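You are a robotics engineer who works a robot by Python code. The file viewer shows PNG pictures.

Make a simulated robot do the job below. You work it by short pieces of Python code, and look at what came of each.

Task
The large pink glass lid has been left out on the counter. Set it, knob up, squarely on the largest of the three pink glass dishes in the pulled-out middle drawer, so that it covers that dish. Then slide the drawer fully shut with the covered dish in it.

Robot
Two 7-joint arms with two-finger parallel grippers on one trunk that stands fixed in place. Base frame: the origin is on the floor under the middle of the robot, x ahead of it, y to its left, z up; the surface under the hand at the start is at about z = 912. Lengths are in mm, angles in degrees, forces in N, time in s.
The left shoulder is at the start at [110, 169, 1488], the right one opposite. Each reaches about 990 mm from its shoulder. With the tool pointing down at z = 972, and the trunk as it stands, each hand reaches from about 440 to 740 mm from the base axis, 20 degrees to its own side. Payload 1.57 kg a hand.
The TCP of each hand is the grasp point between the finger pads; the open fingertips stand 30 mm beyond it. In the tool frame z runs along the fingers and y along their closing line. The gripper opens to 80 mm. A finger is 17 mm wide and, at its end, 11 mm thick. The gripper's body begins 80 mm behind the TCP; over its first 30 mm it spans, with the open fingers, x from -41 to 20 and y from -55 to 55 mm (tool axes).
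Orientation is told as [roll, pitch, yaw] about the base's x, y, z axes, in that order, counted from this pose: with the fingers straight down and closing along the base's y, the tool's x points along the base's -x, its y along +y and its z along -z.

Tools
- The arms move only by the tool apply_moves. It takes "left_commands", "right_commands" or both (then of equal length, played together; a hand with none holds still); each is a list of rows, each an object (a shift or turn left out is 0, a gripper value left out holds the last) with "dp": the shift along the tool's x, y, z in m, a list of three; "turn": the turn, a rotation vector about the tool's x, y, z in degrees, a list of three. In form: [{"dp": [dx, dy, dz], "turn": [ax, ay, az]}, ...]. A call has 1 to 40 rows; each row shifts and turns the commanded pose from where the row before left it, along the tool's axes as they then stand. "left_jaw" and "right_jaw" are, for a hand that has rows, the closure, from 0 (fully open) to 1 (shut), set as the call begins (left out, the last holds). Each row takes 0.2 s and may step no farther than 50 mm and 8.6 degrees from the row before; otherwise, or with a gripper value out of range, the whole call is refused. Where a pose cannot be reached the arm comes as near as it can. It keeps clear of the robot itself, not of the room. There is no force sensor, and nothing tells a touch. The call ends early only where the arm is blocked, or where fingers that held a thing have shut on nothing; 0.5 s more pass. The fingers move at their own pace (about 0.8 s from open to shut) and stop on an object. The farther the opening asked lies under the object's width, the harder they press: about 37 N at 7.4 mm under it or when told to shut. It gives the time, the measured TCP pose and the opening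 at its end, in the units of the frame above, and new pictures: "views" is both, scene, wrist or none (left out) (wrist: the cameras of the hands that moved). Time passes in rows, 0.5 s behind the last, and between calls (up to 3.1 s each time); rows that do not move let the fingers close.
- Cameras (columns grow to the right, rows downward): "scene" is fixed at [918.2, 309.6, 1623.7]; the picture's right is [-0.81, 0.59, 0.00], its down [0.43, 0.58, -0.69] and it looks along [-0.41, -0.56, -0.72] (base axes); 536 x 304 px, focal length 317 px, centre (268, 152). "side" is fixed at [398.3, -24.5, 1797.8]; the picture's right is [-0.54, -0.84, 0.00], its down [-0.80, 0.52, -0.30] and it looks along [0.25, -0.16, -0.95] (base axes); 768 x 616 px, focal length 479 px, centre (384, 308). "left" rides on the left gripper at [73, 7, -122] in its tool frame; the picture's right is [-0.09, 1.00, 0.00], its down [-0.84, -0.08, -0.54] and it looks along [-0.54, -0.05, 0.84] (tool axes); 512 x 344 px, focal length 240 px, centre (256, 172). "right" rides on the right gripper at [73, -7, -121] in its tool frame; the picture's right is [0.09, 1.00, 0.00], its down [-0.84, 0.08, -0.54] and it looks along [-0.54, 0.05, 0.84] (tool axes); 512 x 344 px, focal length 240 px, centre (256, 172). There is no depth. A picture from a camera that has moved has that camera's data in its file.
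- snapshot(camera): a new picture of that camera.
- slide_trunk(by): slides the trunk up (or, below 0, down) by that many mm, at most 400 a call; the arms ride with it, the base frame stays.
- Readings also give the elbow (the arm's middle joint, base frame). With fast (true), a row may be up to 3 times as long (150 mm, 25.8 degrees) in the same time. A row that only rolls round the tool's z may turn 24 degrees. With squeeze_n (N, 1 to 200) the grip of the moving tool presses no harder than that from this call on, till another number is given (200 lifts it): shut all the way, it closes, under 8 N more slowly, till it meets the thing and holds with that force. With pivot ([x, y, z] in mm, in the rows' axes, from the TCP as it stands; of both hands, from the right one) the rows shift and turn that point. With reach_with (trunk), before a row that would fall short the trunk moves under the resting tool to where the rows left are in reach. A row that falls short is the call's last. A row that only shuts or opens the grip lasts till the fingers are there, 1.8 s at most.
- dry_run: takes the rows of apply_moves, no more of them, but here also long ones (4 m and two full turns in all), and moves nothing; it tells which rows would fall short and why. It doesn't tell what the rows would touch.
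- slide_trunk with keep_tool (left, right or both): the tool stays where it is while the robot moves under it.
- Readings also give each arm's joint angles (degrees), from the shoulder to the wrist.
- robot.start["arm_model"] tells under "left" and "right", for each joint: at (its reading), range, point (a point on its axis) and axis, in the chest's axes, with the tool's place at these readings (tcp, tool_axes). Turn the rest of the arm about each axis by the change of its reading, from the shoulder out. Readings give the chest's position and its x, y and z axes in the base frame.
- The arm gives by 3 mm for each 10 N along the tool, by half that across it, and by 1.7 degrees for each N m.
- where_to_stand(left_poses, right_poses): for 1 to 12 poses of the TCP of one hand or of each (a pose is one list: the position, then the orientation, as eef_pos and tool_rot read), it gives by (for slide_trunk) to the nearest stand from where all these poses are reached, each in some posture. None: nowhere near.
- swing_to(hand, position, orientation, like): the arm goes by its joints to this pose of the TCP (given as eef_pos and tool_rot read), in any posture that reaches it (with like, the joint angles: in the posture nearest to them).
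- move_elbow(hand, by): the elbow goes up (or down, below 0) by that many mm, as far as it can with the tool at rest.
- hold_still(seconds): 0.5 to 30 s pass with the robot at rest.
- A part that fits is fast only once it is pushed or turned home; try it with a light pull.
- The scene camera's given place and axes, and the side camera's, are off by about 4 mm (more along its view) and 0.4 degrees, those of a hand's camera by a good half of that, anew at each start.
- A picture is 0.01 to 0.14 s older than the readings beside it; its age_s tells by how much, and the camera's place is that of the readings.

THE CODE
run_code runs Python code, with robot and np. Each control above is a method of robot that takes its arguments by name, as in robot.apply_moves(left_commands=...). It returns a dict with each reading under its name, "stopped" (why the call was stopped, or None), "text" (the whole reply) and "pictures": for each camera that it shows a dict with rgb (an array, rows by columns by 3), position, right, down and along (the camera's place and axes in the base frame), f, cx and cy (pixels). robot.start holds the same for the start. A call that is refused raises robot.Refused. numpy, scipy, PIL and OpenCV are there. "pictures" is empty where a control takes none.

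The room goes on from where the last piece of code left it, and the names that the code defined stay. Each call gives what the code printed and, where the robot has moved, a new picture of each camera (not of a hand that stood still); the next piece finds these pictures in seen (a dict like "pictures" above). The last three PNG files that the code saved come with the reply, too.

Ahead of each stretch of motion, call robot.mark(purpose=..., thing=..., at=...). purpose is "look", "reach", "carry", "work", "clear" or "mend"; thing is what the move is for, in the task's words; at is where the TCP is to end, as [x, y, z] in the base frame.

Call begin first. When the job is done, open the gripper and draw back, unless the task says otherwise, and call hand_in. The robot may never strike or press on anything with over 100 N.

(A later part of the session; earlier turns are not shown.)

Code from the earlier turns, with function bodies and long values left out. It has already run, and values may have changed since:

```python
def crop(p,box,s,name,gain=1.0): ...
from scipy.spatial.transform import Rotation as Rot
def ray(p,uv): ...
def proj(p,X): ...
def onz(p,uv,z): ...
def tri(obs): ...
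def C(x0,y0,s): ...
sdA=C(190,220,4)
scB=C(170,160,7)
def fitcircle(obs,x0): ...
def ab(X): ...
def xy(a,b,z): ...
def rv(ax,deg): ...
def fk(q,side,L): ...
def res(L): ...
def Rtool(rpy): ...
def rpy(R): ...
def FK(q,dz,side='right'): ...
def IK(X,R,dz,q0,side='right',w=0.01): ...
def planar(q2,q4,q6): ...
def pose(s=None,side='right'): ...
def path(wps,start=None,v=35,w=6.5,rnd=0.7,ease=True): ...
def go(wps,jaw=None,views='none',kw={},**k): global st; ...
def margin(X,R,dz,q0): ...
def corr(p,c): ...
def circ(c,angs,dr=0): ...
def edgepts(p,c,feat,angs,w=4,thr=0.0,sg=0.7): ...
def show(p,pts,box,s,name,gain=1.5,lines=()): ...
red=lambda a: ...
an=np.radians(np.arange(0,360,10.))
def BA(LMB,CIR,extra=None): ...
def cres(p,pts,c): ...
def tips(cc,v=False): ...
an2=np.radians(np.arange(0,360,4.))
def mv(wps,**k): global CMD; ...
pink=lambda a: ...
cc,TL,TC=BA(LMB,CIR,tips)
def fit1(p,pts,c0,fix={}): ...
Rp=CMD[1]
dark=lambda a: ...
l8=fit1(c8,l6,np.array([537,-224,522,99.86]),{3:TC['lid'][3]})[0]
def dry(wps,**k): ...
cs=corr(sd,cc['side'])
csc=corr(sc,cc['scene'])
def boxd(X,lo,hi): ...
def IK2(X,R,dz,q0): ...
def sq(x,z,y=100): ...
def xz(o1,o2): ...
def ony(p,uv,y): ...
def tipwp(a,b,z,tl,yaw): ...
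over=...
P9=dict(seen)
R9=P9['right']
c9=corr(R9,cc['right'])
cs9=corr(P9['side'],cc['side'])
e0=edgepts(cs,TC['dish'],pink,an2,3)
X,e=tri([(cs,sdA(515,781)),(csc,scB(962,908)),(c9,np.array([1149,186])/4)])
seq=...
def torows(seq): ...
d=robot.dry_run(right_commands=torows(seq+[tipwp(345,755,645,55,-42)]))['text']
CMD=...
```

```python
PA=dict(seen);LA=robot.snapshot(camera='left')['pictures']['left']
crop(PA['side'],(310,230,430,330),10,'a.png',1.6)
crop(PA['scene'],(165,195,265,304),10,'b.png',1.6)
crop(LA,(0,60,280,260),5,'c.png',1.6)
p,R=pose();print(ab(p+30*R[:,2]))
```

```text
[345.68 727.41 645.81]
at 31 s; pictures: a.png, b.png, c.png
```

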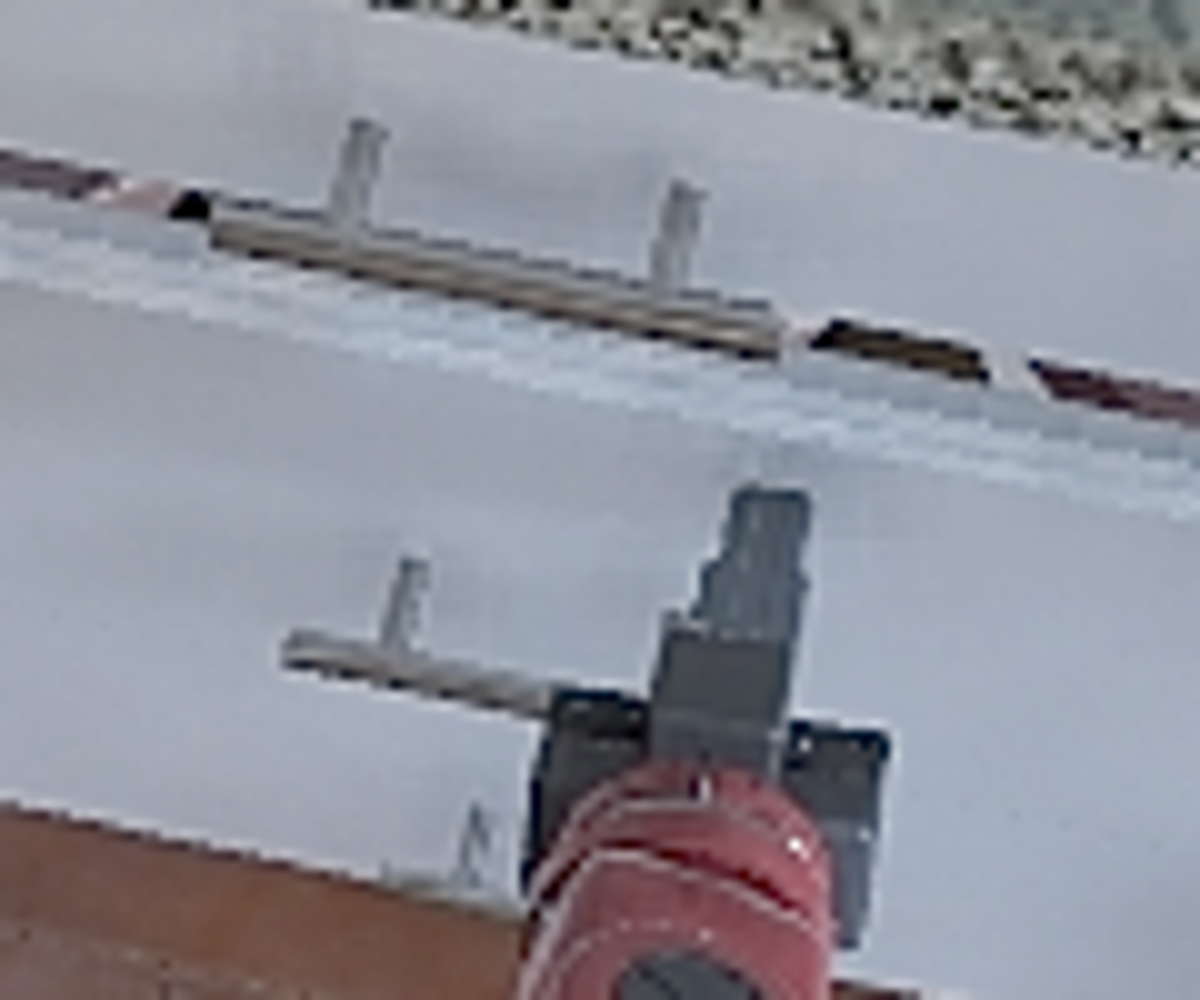

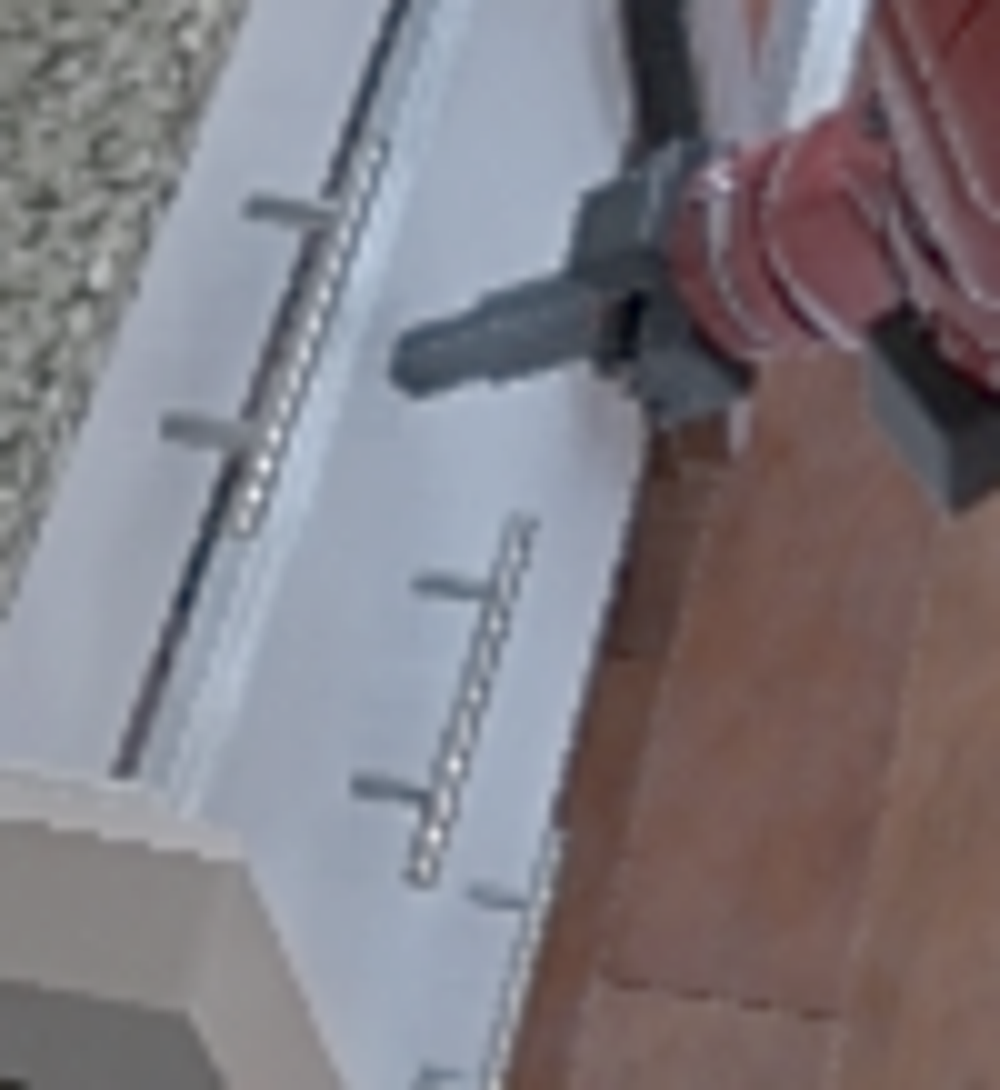

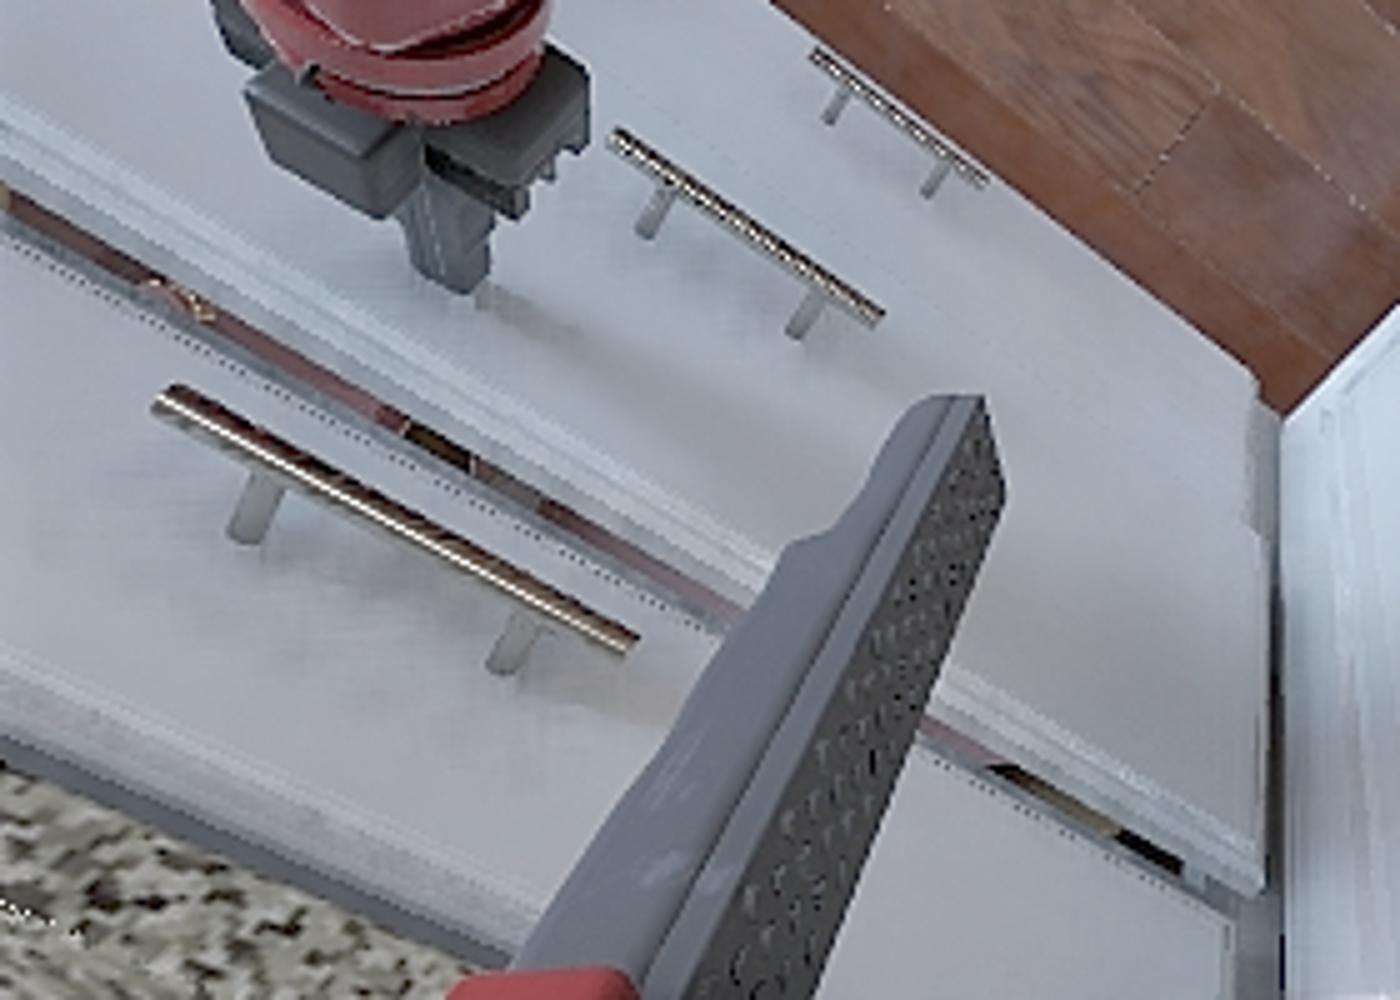

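```python
A_=C(310,230,10);B_=C(165,195,10);C_=C(0,60,5);clA=corr(LA,cc['left'])
for k,o in {'top L':[(cs,A_(210,222)),(csc,B_(240,537)),(clA,C_(632,646))],
 'top R':[(cs,A_(780,335)),(csc,B_(380,142)),(clA,C_(163,396))],
 'mid L':[(cs,A_(283,649)),(csc,B_(417,885)),(clA,C_(880,320))],
 'mid R':[(csc,B_(523,515)),(clA,C_(612,137))],
 'top postL':[(cs,A_(368,128)),(csc,B_(168,427)),(clA,C_(503,665))],
 'mid postL':[(cs,A_(414,564)),(csc,B_(357,785)),(clA,C_(795,332))],
 'bot postL':[(cs,A_(477,808)),(csc,B_(420,1077)),(clA,C_(927,192))]}.items():
    X,e=tri(o);print(k,ab(X),e)
```

```text
top L [478.62 717.53 780.96] [[0.3, 0.8], [-0.2, 0.3], [-0.4, 0.9]]
top R [344.13 716.73 782.75] [[0.1, 0.8], [-0.3, 0.1], [-0.4, 0.8]]
mid L [479.08 698.1  537.78] [[0.3, 0.1], [0.4, 0.3], [-0.2, 0.6]]
mid R [344.99 696.72 542.39] [[0.2, 0.5], [-1.0, 0.1]]
top postL [449.32 748.8  782.06] [[-0.0, 0.3], [-0.1, 0.4], [-0.9, 0.2]]
mid postL [449.71 728.97 539.06] [[0.0, 0.3], [0.1, 0.4], [-0.6, 0.3]]
bot postL [450.83 746.89 246.53] [[0.2, 0.5], [0.3, 0.3], [-0.4, 0.7]]
at 31 s; pictures: none, as the robot has not moved
```

```python
seq=[tipwp(345,b,645,55,-42) for b in (733,739,744,748,751,753.5)]
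r=robot.apply_moves(right_commands=torows(seq));st=r;CMD=seq[-1];print(r['text'])
p,R=pose();print(ab(p+30*R[:,2]))
LB=robot.snapshot(camera='left')['pictures']['left'];SB=robot.snapshot(camera='side')['pictures']['side'];CB=robot.snapshot(camera='scene')['pictures']['scene']
crop(SB,(310,230,430,330),10,'a.png',1.6)
crop(CB,(165,195,265,304),10,'b.png',1.6)
crop(LB,(0,60,280,260),5,'c.png',1.6)
```

```text
time: 32.2
left_eef_pos: [711.2, 45.9, 962.2]
left_tool_rot: [0.0, 0.2, 0.0]
left_width: 80.2
left_joint angles: [-1.1, 35.0, -7.0, 0.6, 3.7, -35.7, 15.7]
left_elbow: [520.3, 100.1, 1214.7]
right_eef_pos: [754.6, -266.6, 661.6]
right_tool_rot: [0.1, -54.9, -41.8]
right_width: 0.0
right_joint angles: [-12.4, 14.5, 3.6, 7.8, -50.4, -15.7, 77.5]
right_elbow: [417.0, -132.5, 871.5]
right joints allow a turn about the tool's z of: [90.0, -300.0]
trunk travel left (down, up): [-587.0, 303.0]
chest position: [2.0, -0.4, 1187.5]
chest axes: [[1.0, 0.0002, -0.002], [-0.0002, 1.0, -0.0006], [0.002, 0.0006, 1.0]]
[346.49 746.6  644.35]
at 32 s; pictures: scene, right, side, a.png, b.png, c.png
```

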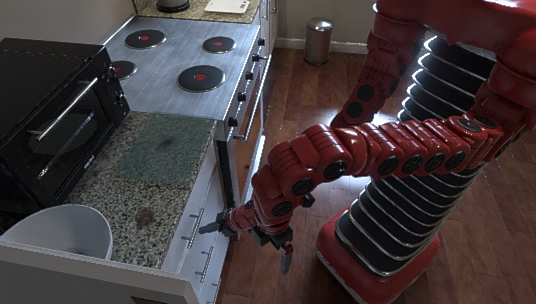

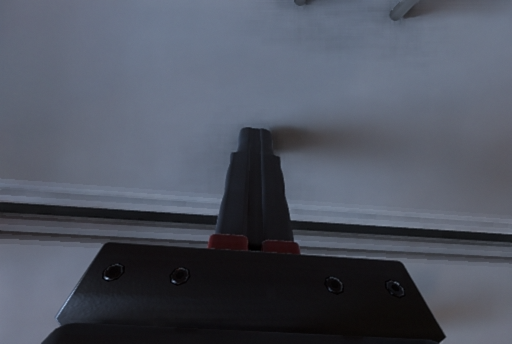

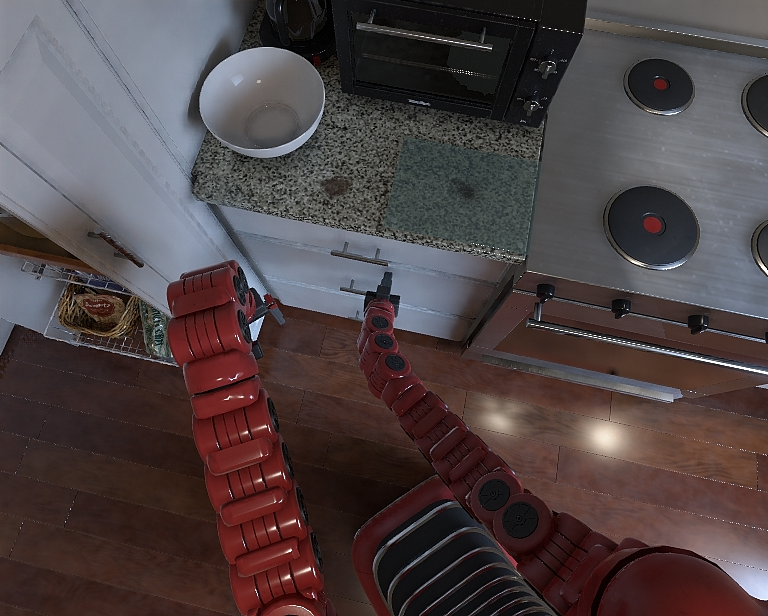

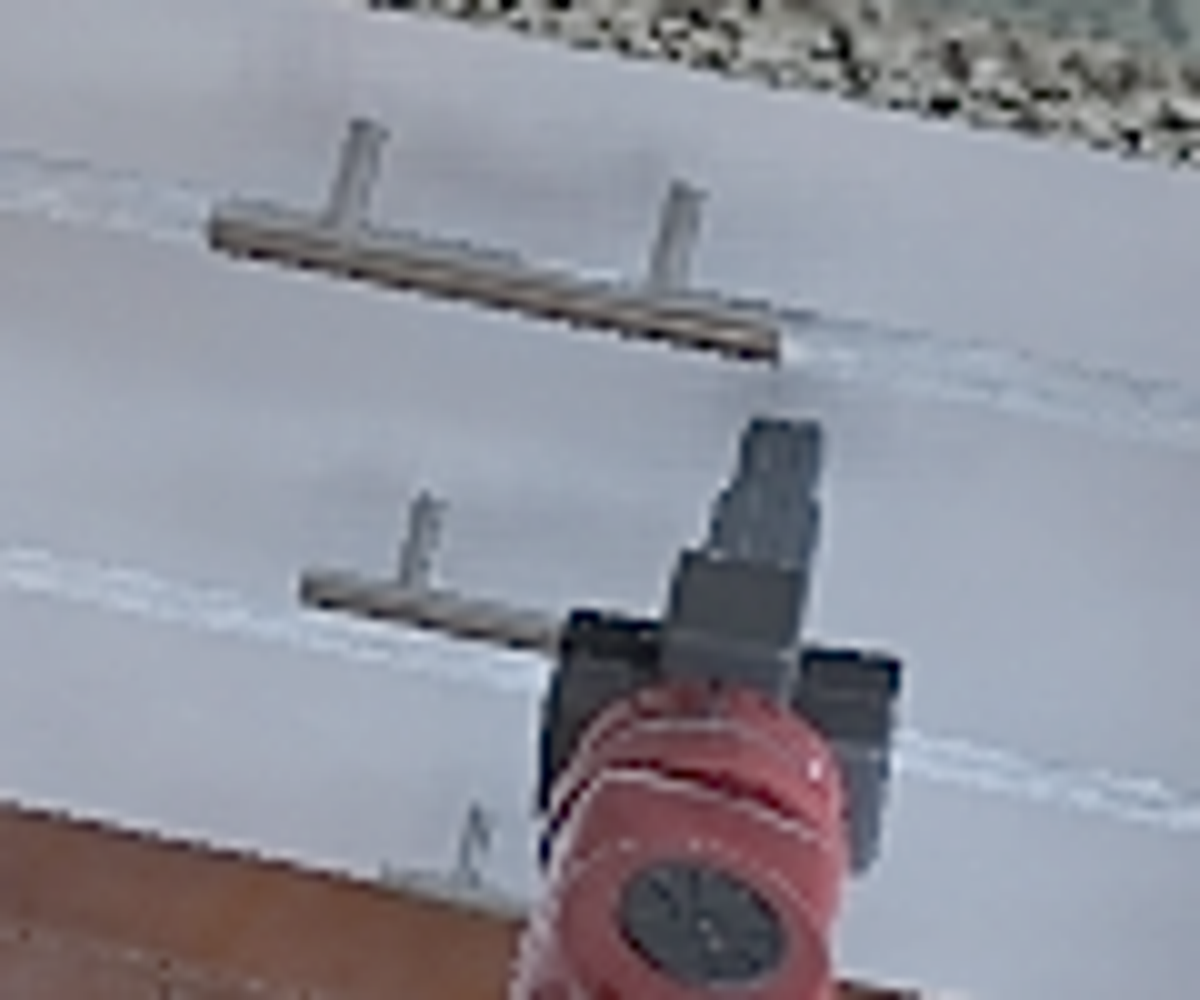

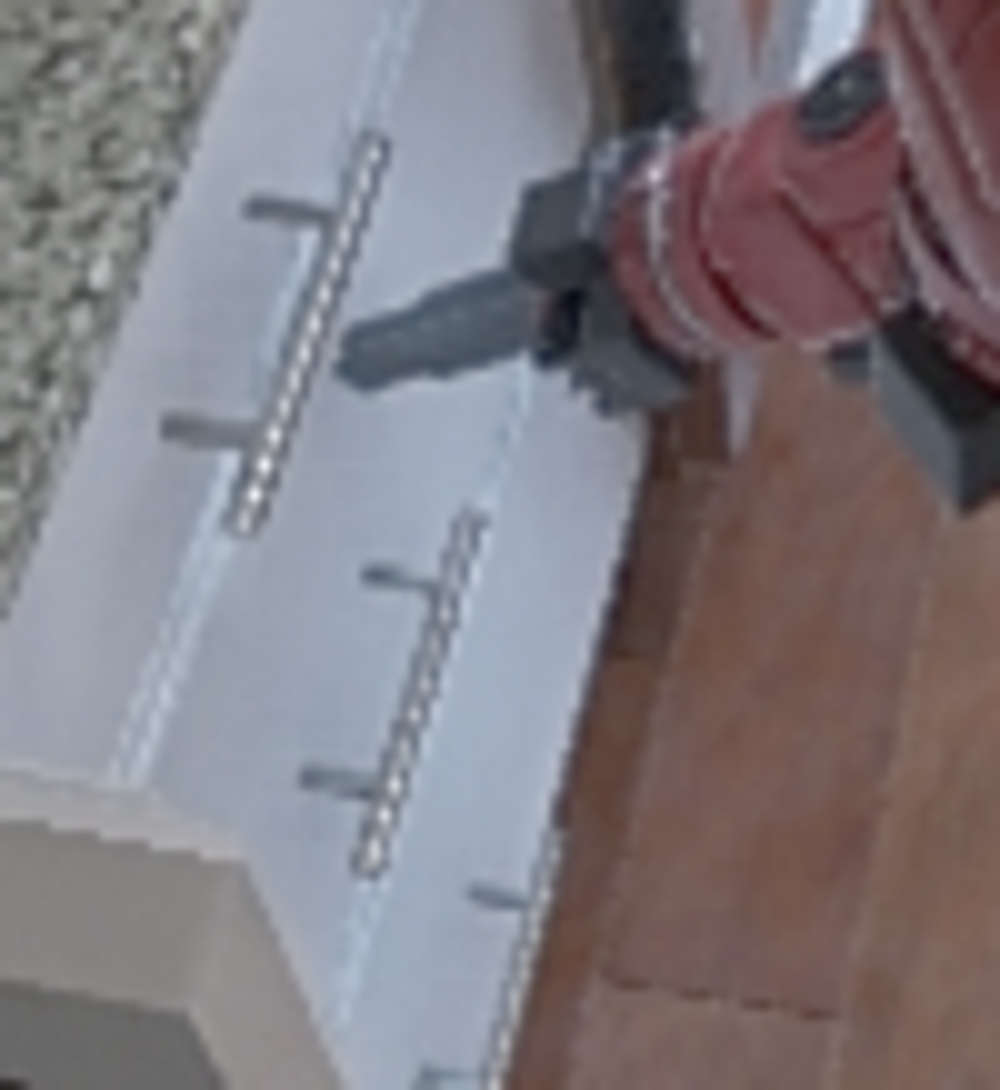

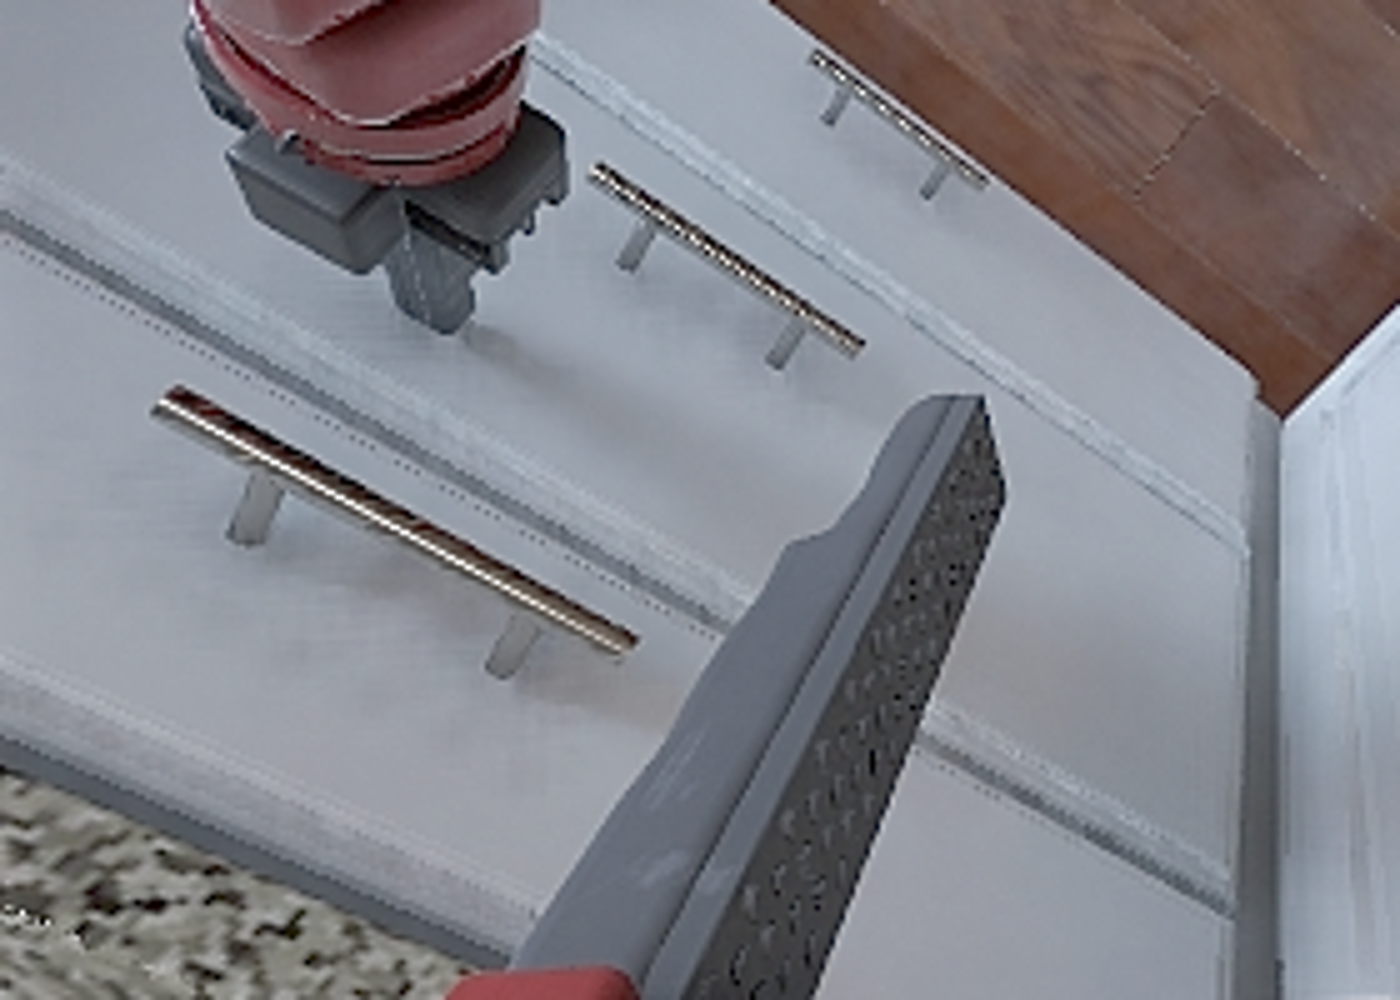

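```python
w=[tipwp(335,610,690,55,-42)]
print(dry(w,v=40))
robot.mark(purpose='clear',thing='middle drawer',at=w[0][0].round().tolist())
r=mv(w,jaw=0.0,v=40)
LC=robot.snapshot(camera='left')['pictures']['left'];SC=robot.snapshot(camera='side')['pictures']['side']
crop(SC,(310,230,430,330),10,'a.png',1.6)
crop(LC,(0,60,280,260),5,'c.png',1.6)
```

```text
(6, 'every row is in reach')
6 rows
time: 33.9
left_eef_pos: [712.1, 45.7, 963.6]
left_tool_rot: [0.1, 0.2, 0.0]
left_width: 80.2
left_joint angles: [-0.8, 35.0, -7.2, 0.6, 3.8, -35.7, 15.9]
left_elbow: [520.3, 99.4, 1213.3]
right_eef_pos: [648.4, -177.1, 706.0]
right_tool_rot: [0.5, -55.1, -41.9]
right_width: 80.0
right_joint angles: [-20.6, 5.7, -1.5, 21.7, -51.3, -25.4, 62.7]
right_elbow: [302.7, -85.4, 830.1]
right joints allow a turn about the tool's z of: [110.0, -270.0]
trunk travel left (down, up): [-587.0, 303.0]
chest position: [3.5, -0.4, 1188.3]
chest axes: [[1.0, -0.0001, -0.003], [0.0001, 1.0, -0.0001], [0.003, 0.0001, 1.0]]
at 34 s; pictures: scene, right, side, a.png, c.png
```

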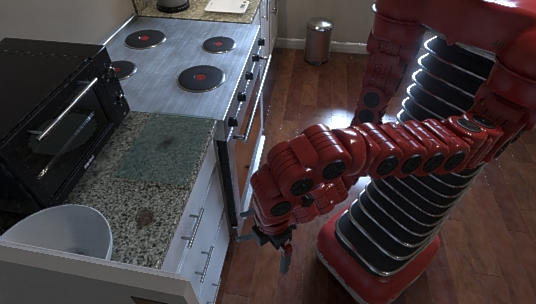

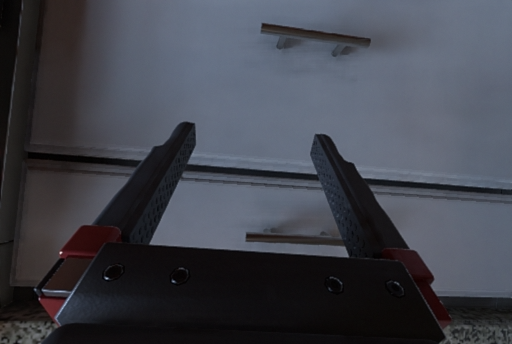

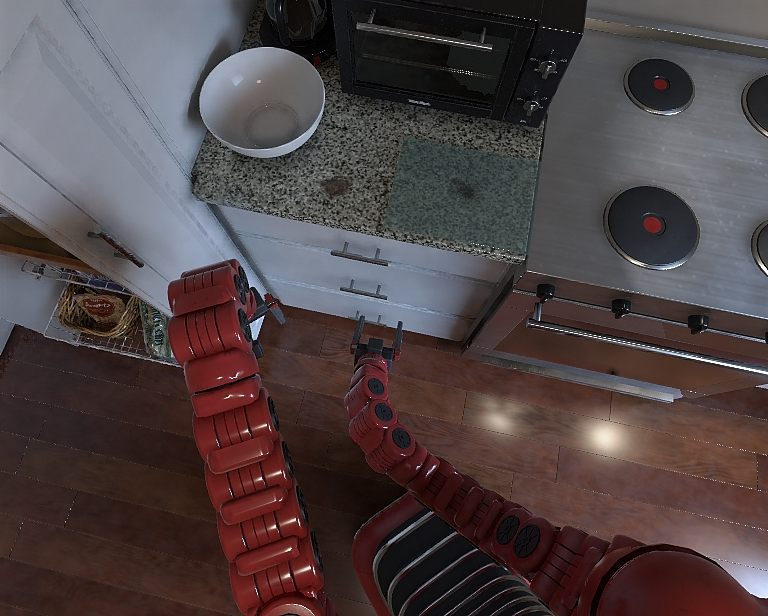

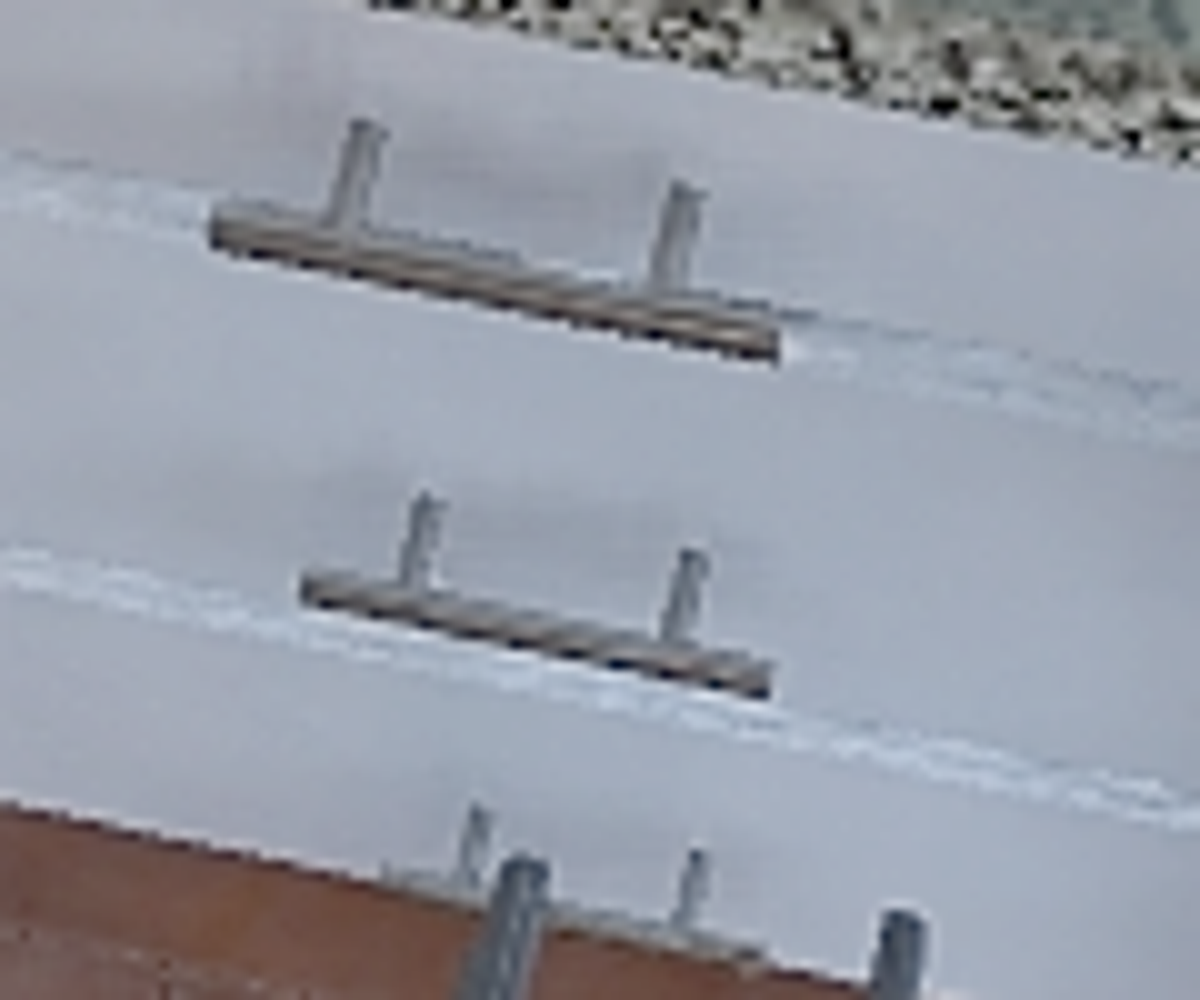

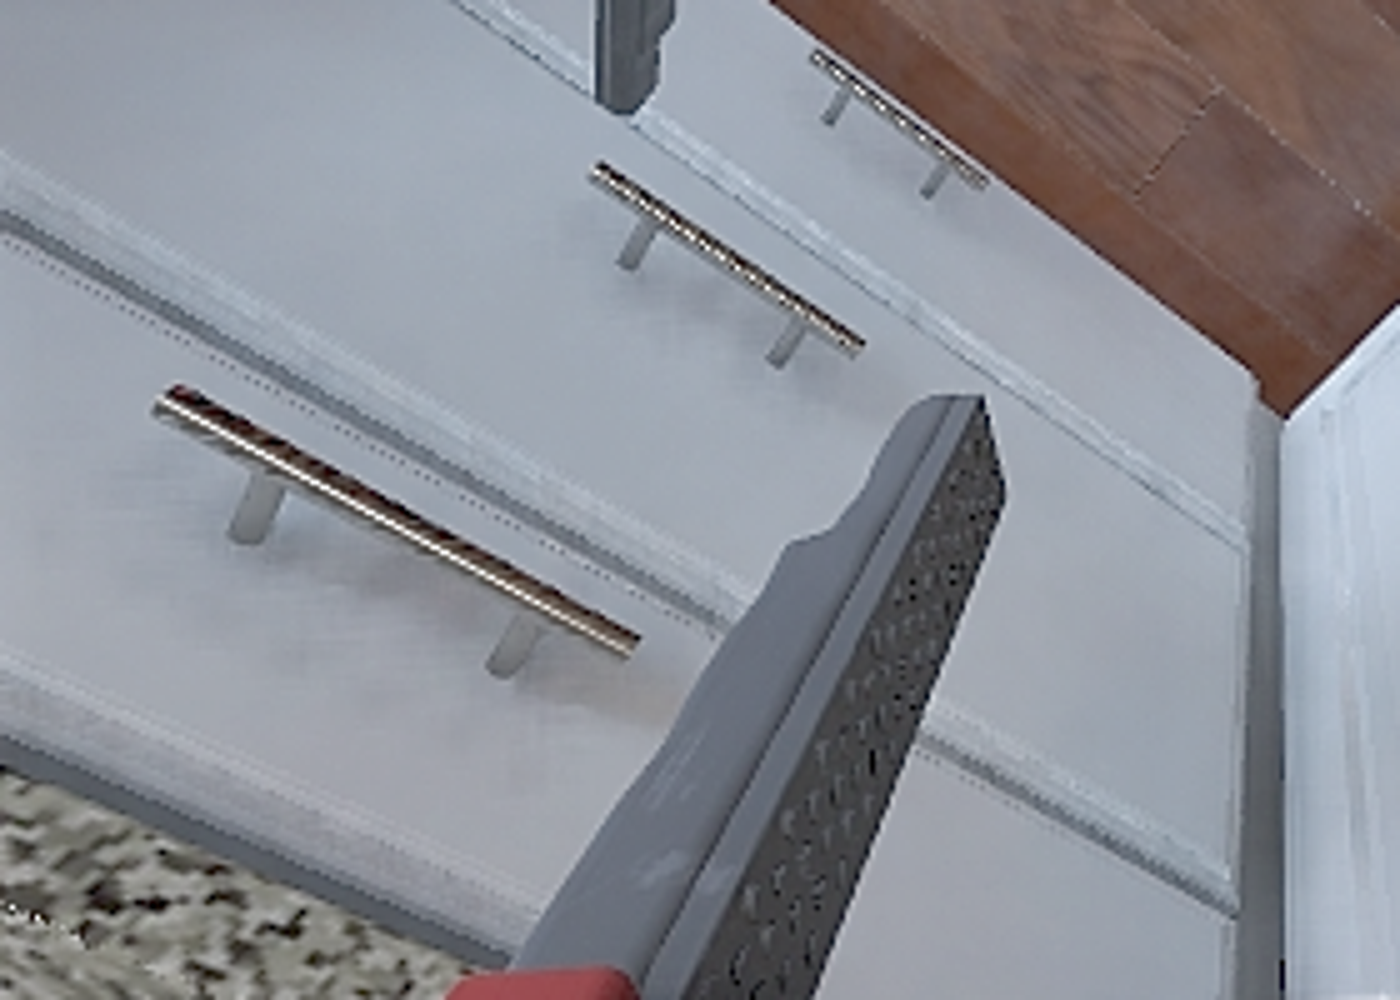

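Request:
hand_in()

```text
Handed in.
```

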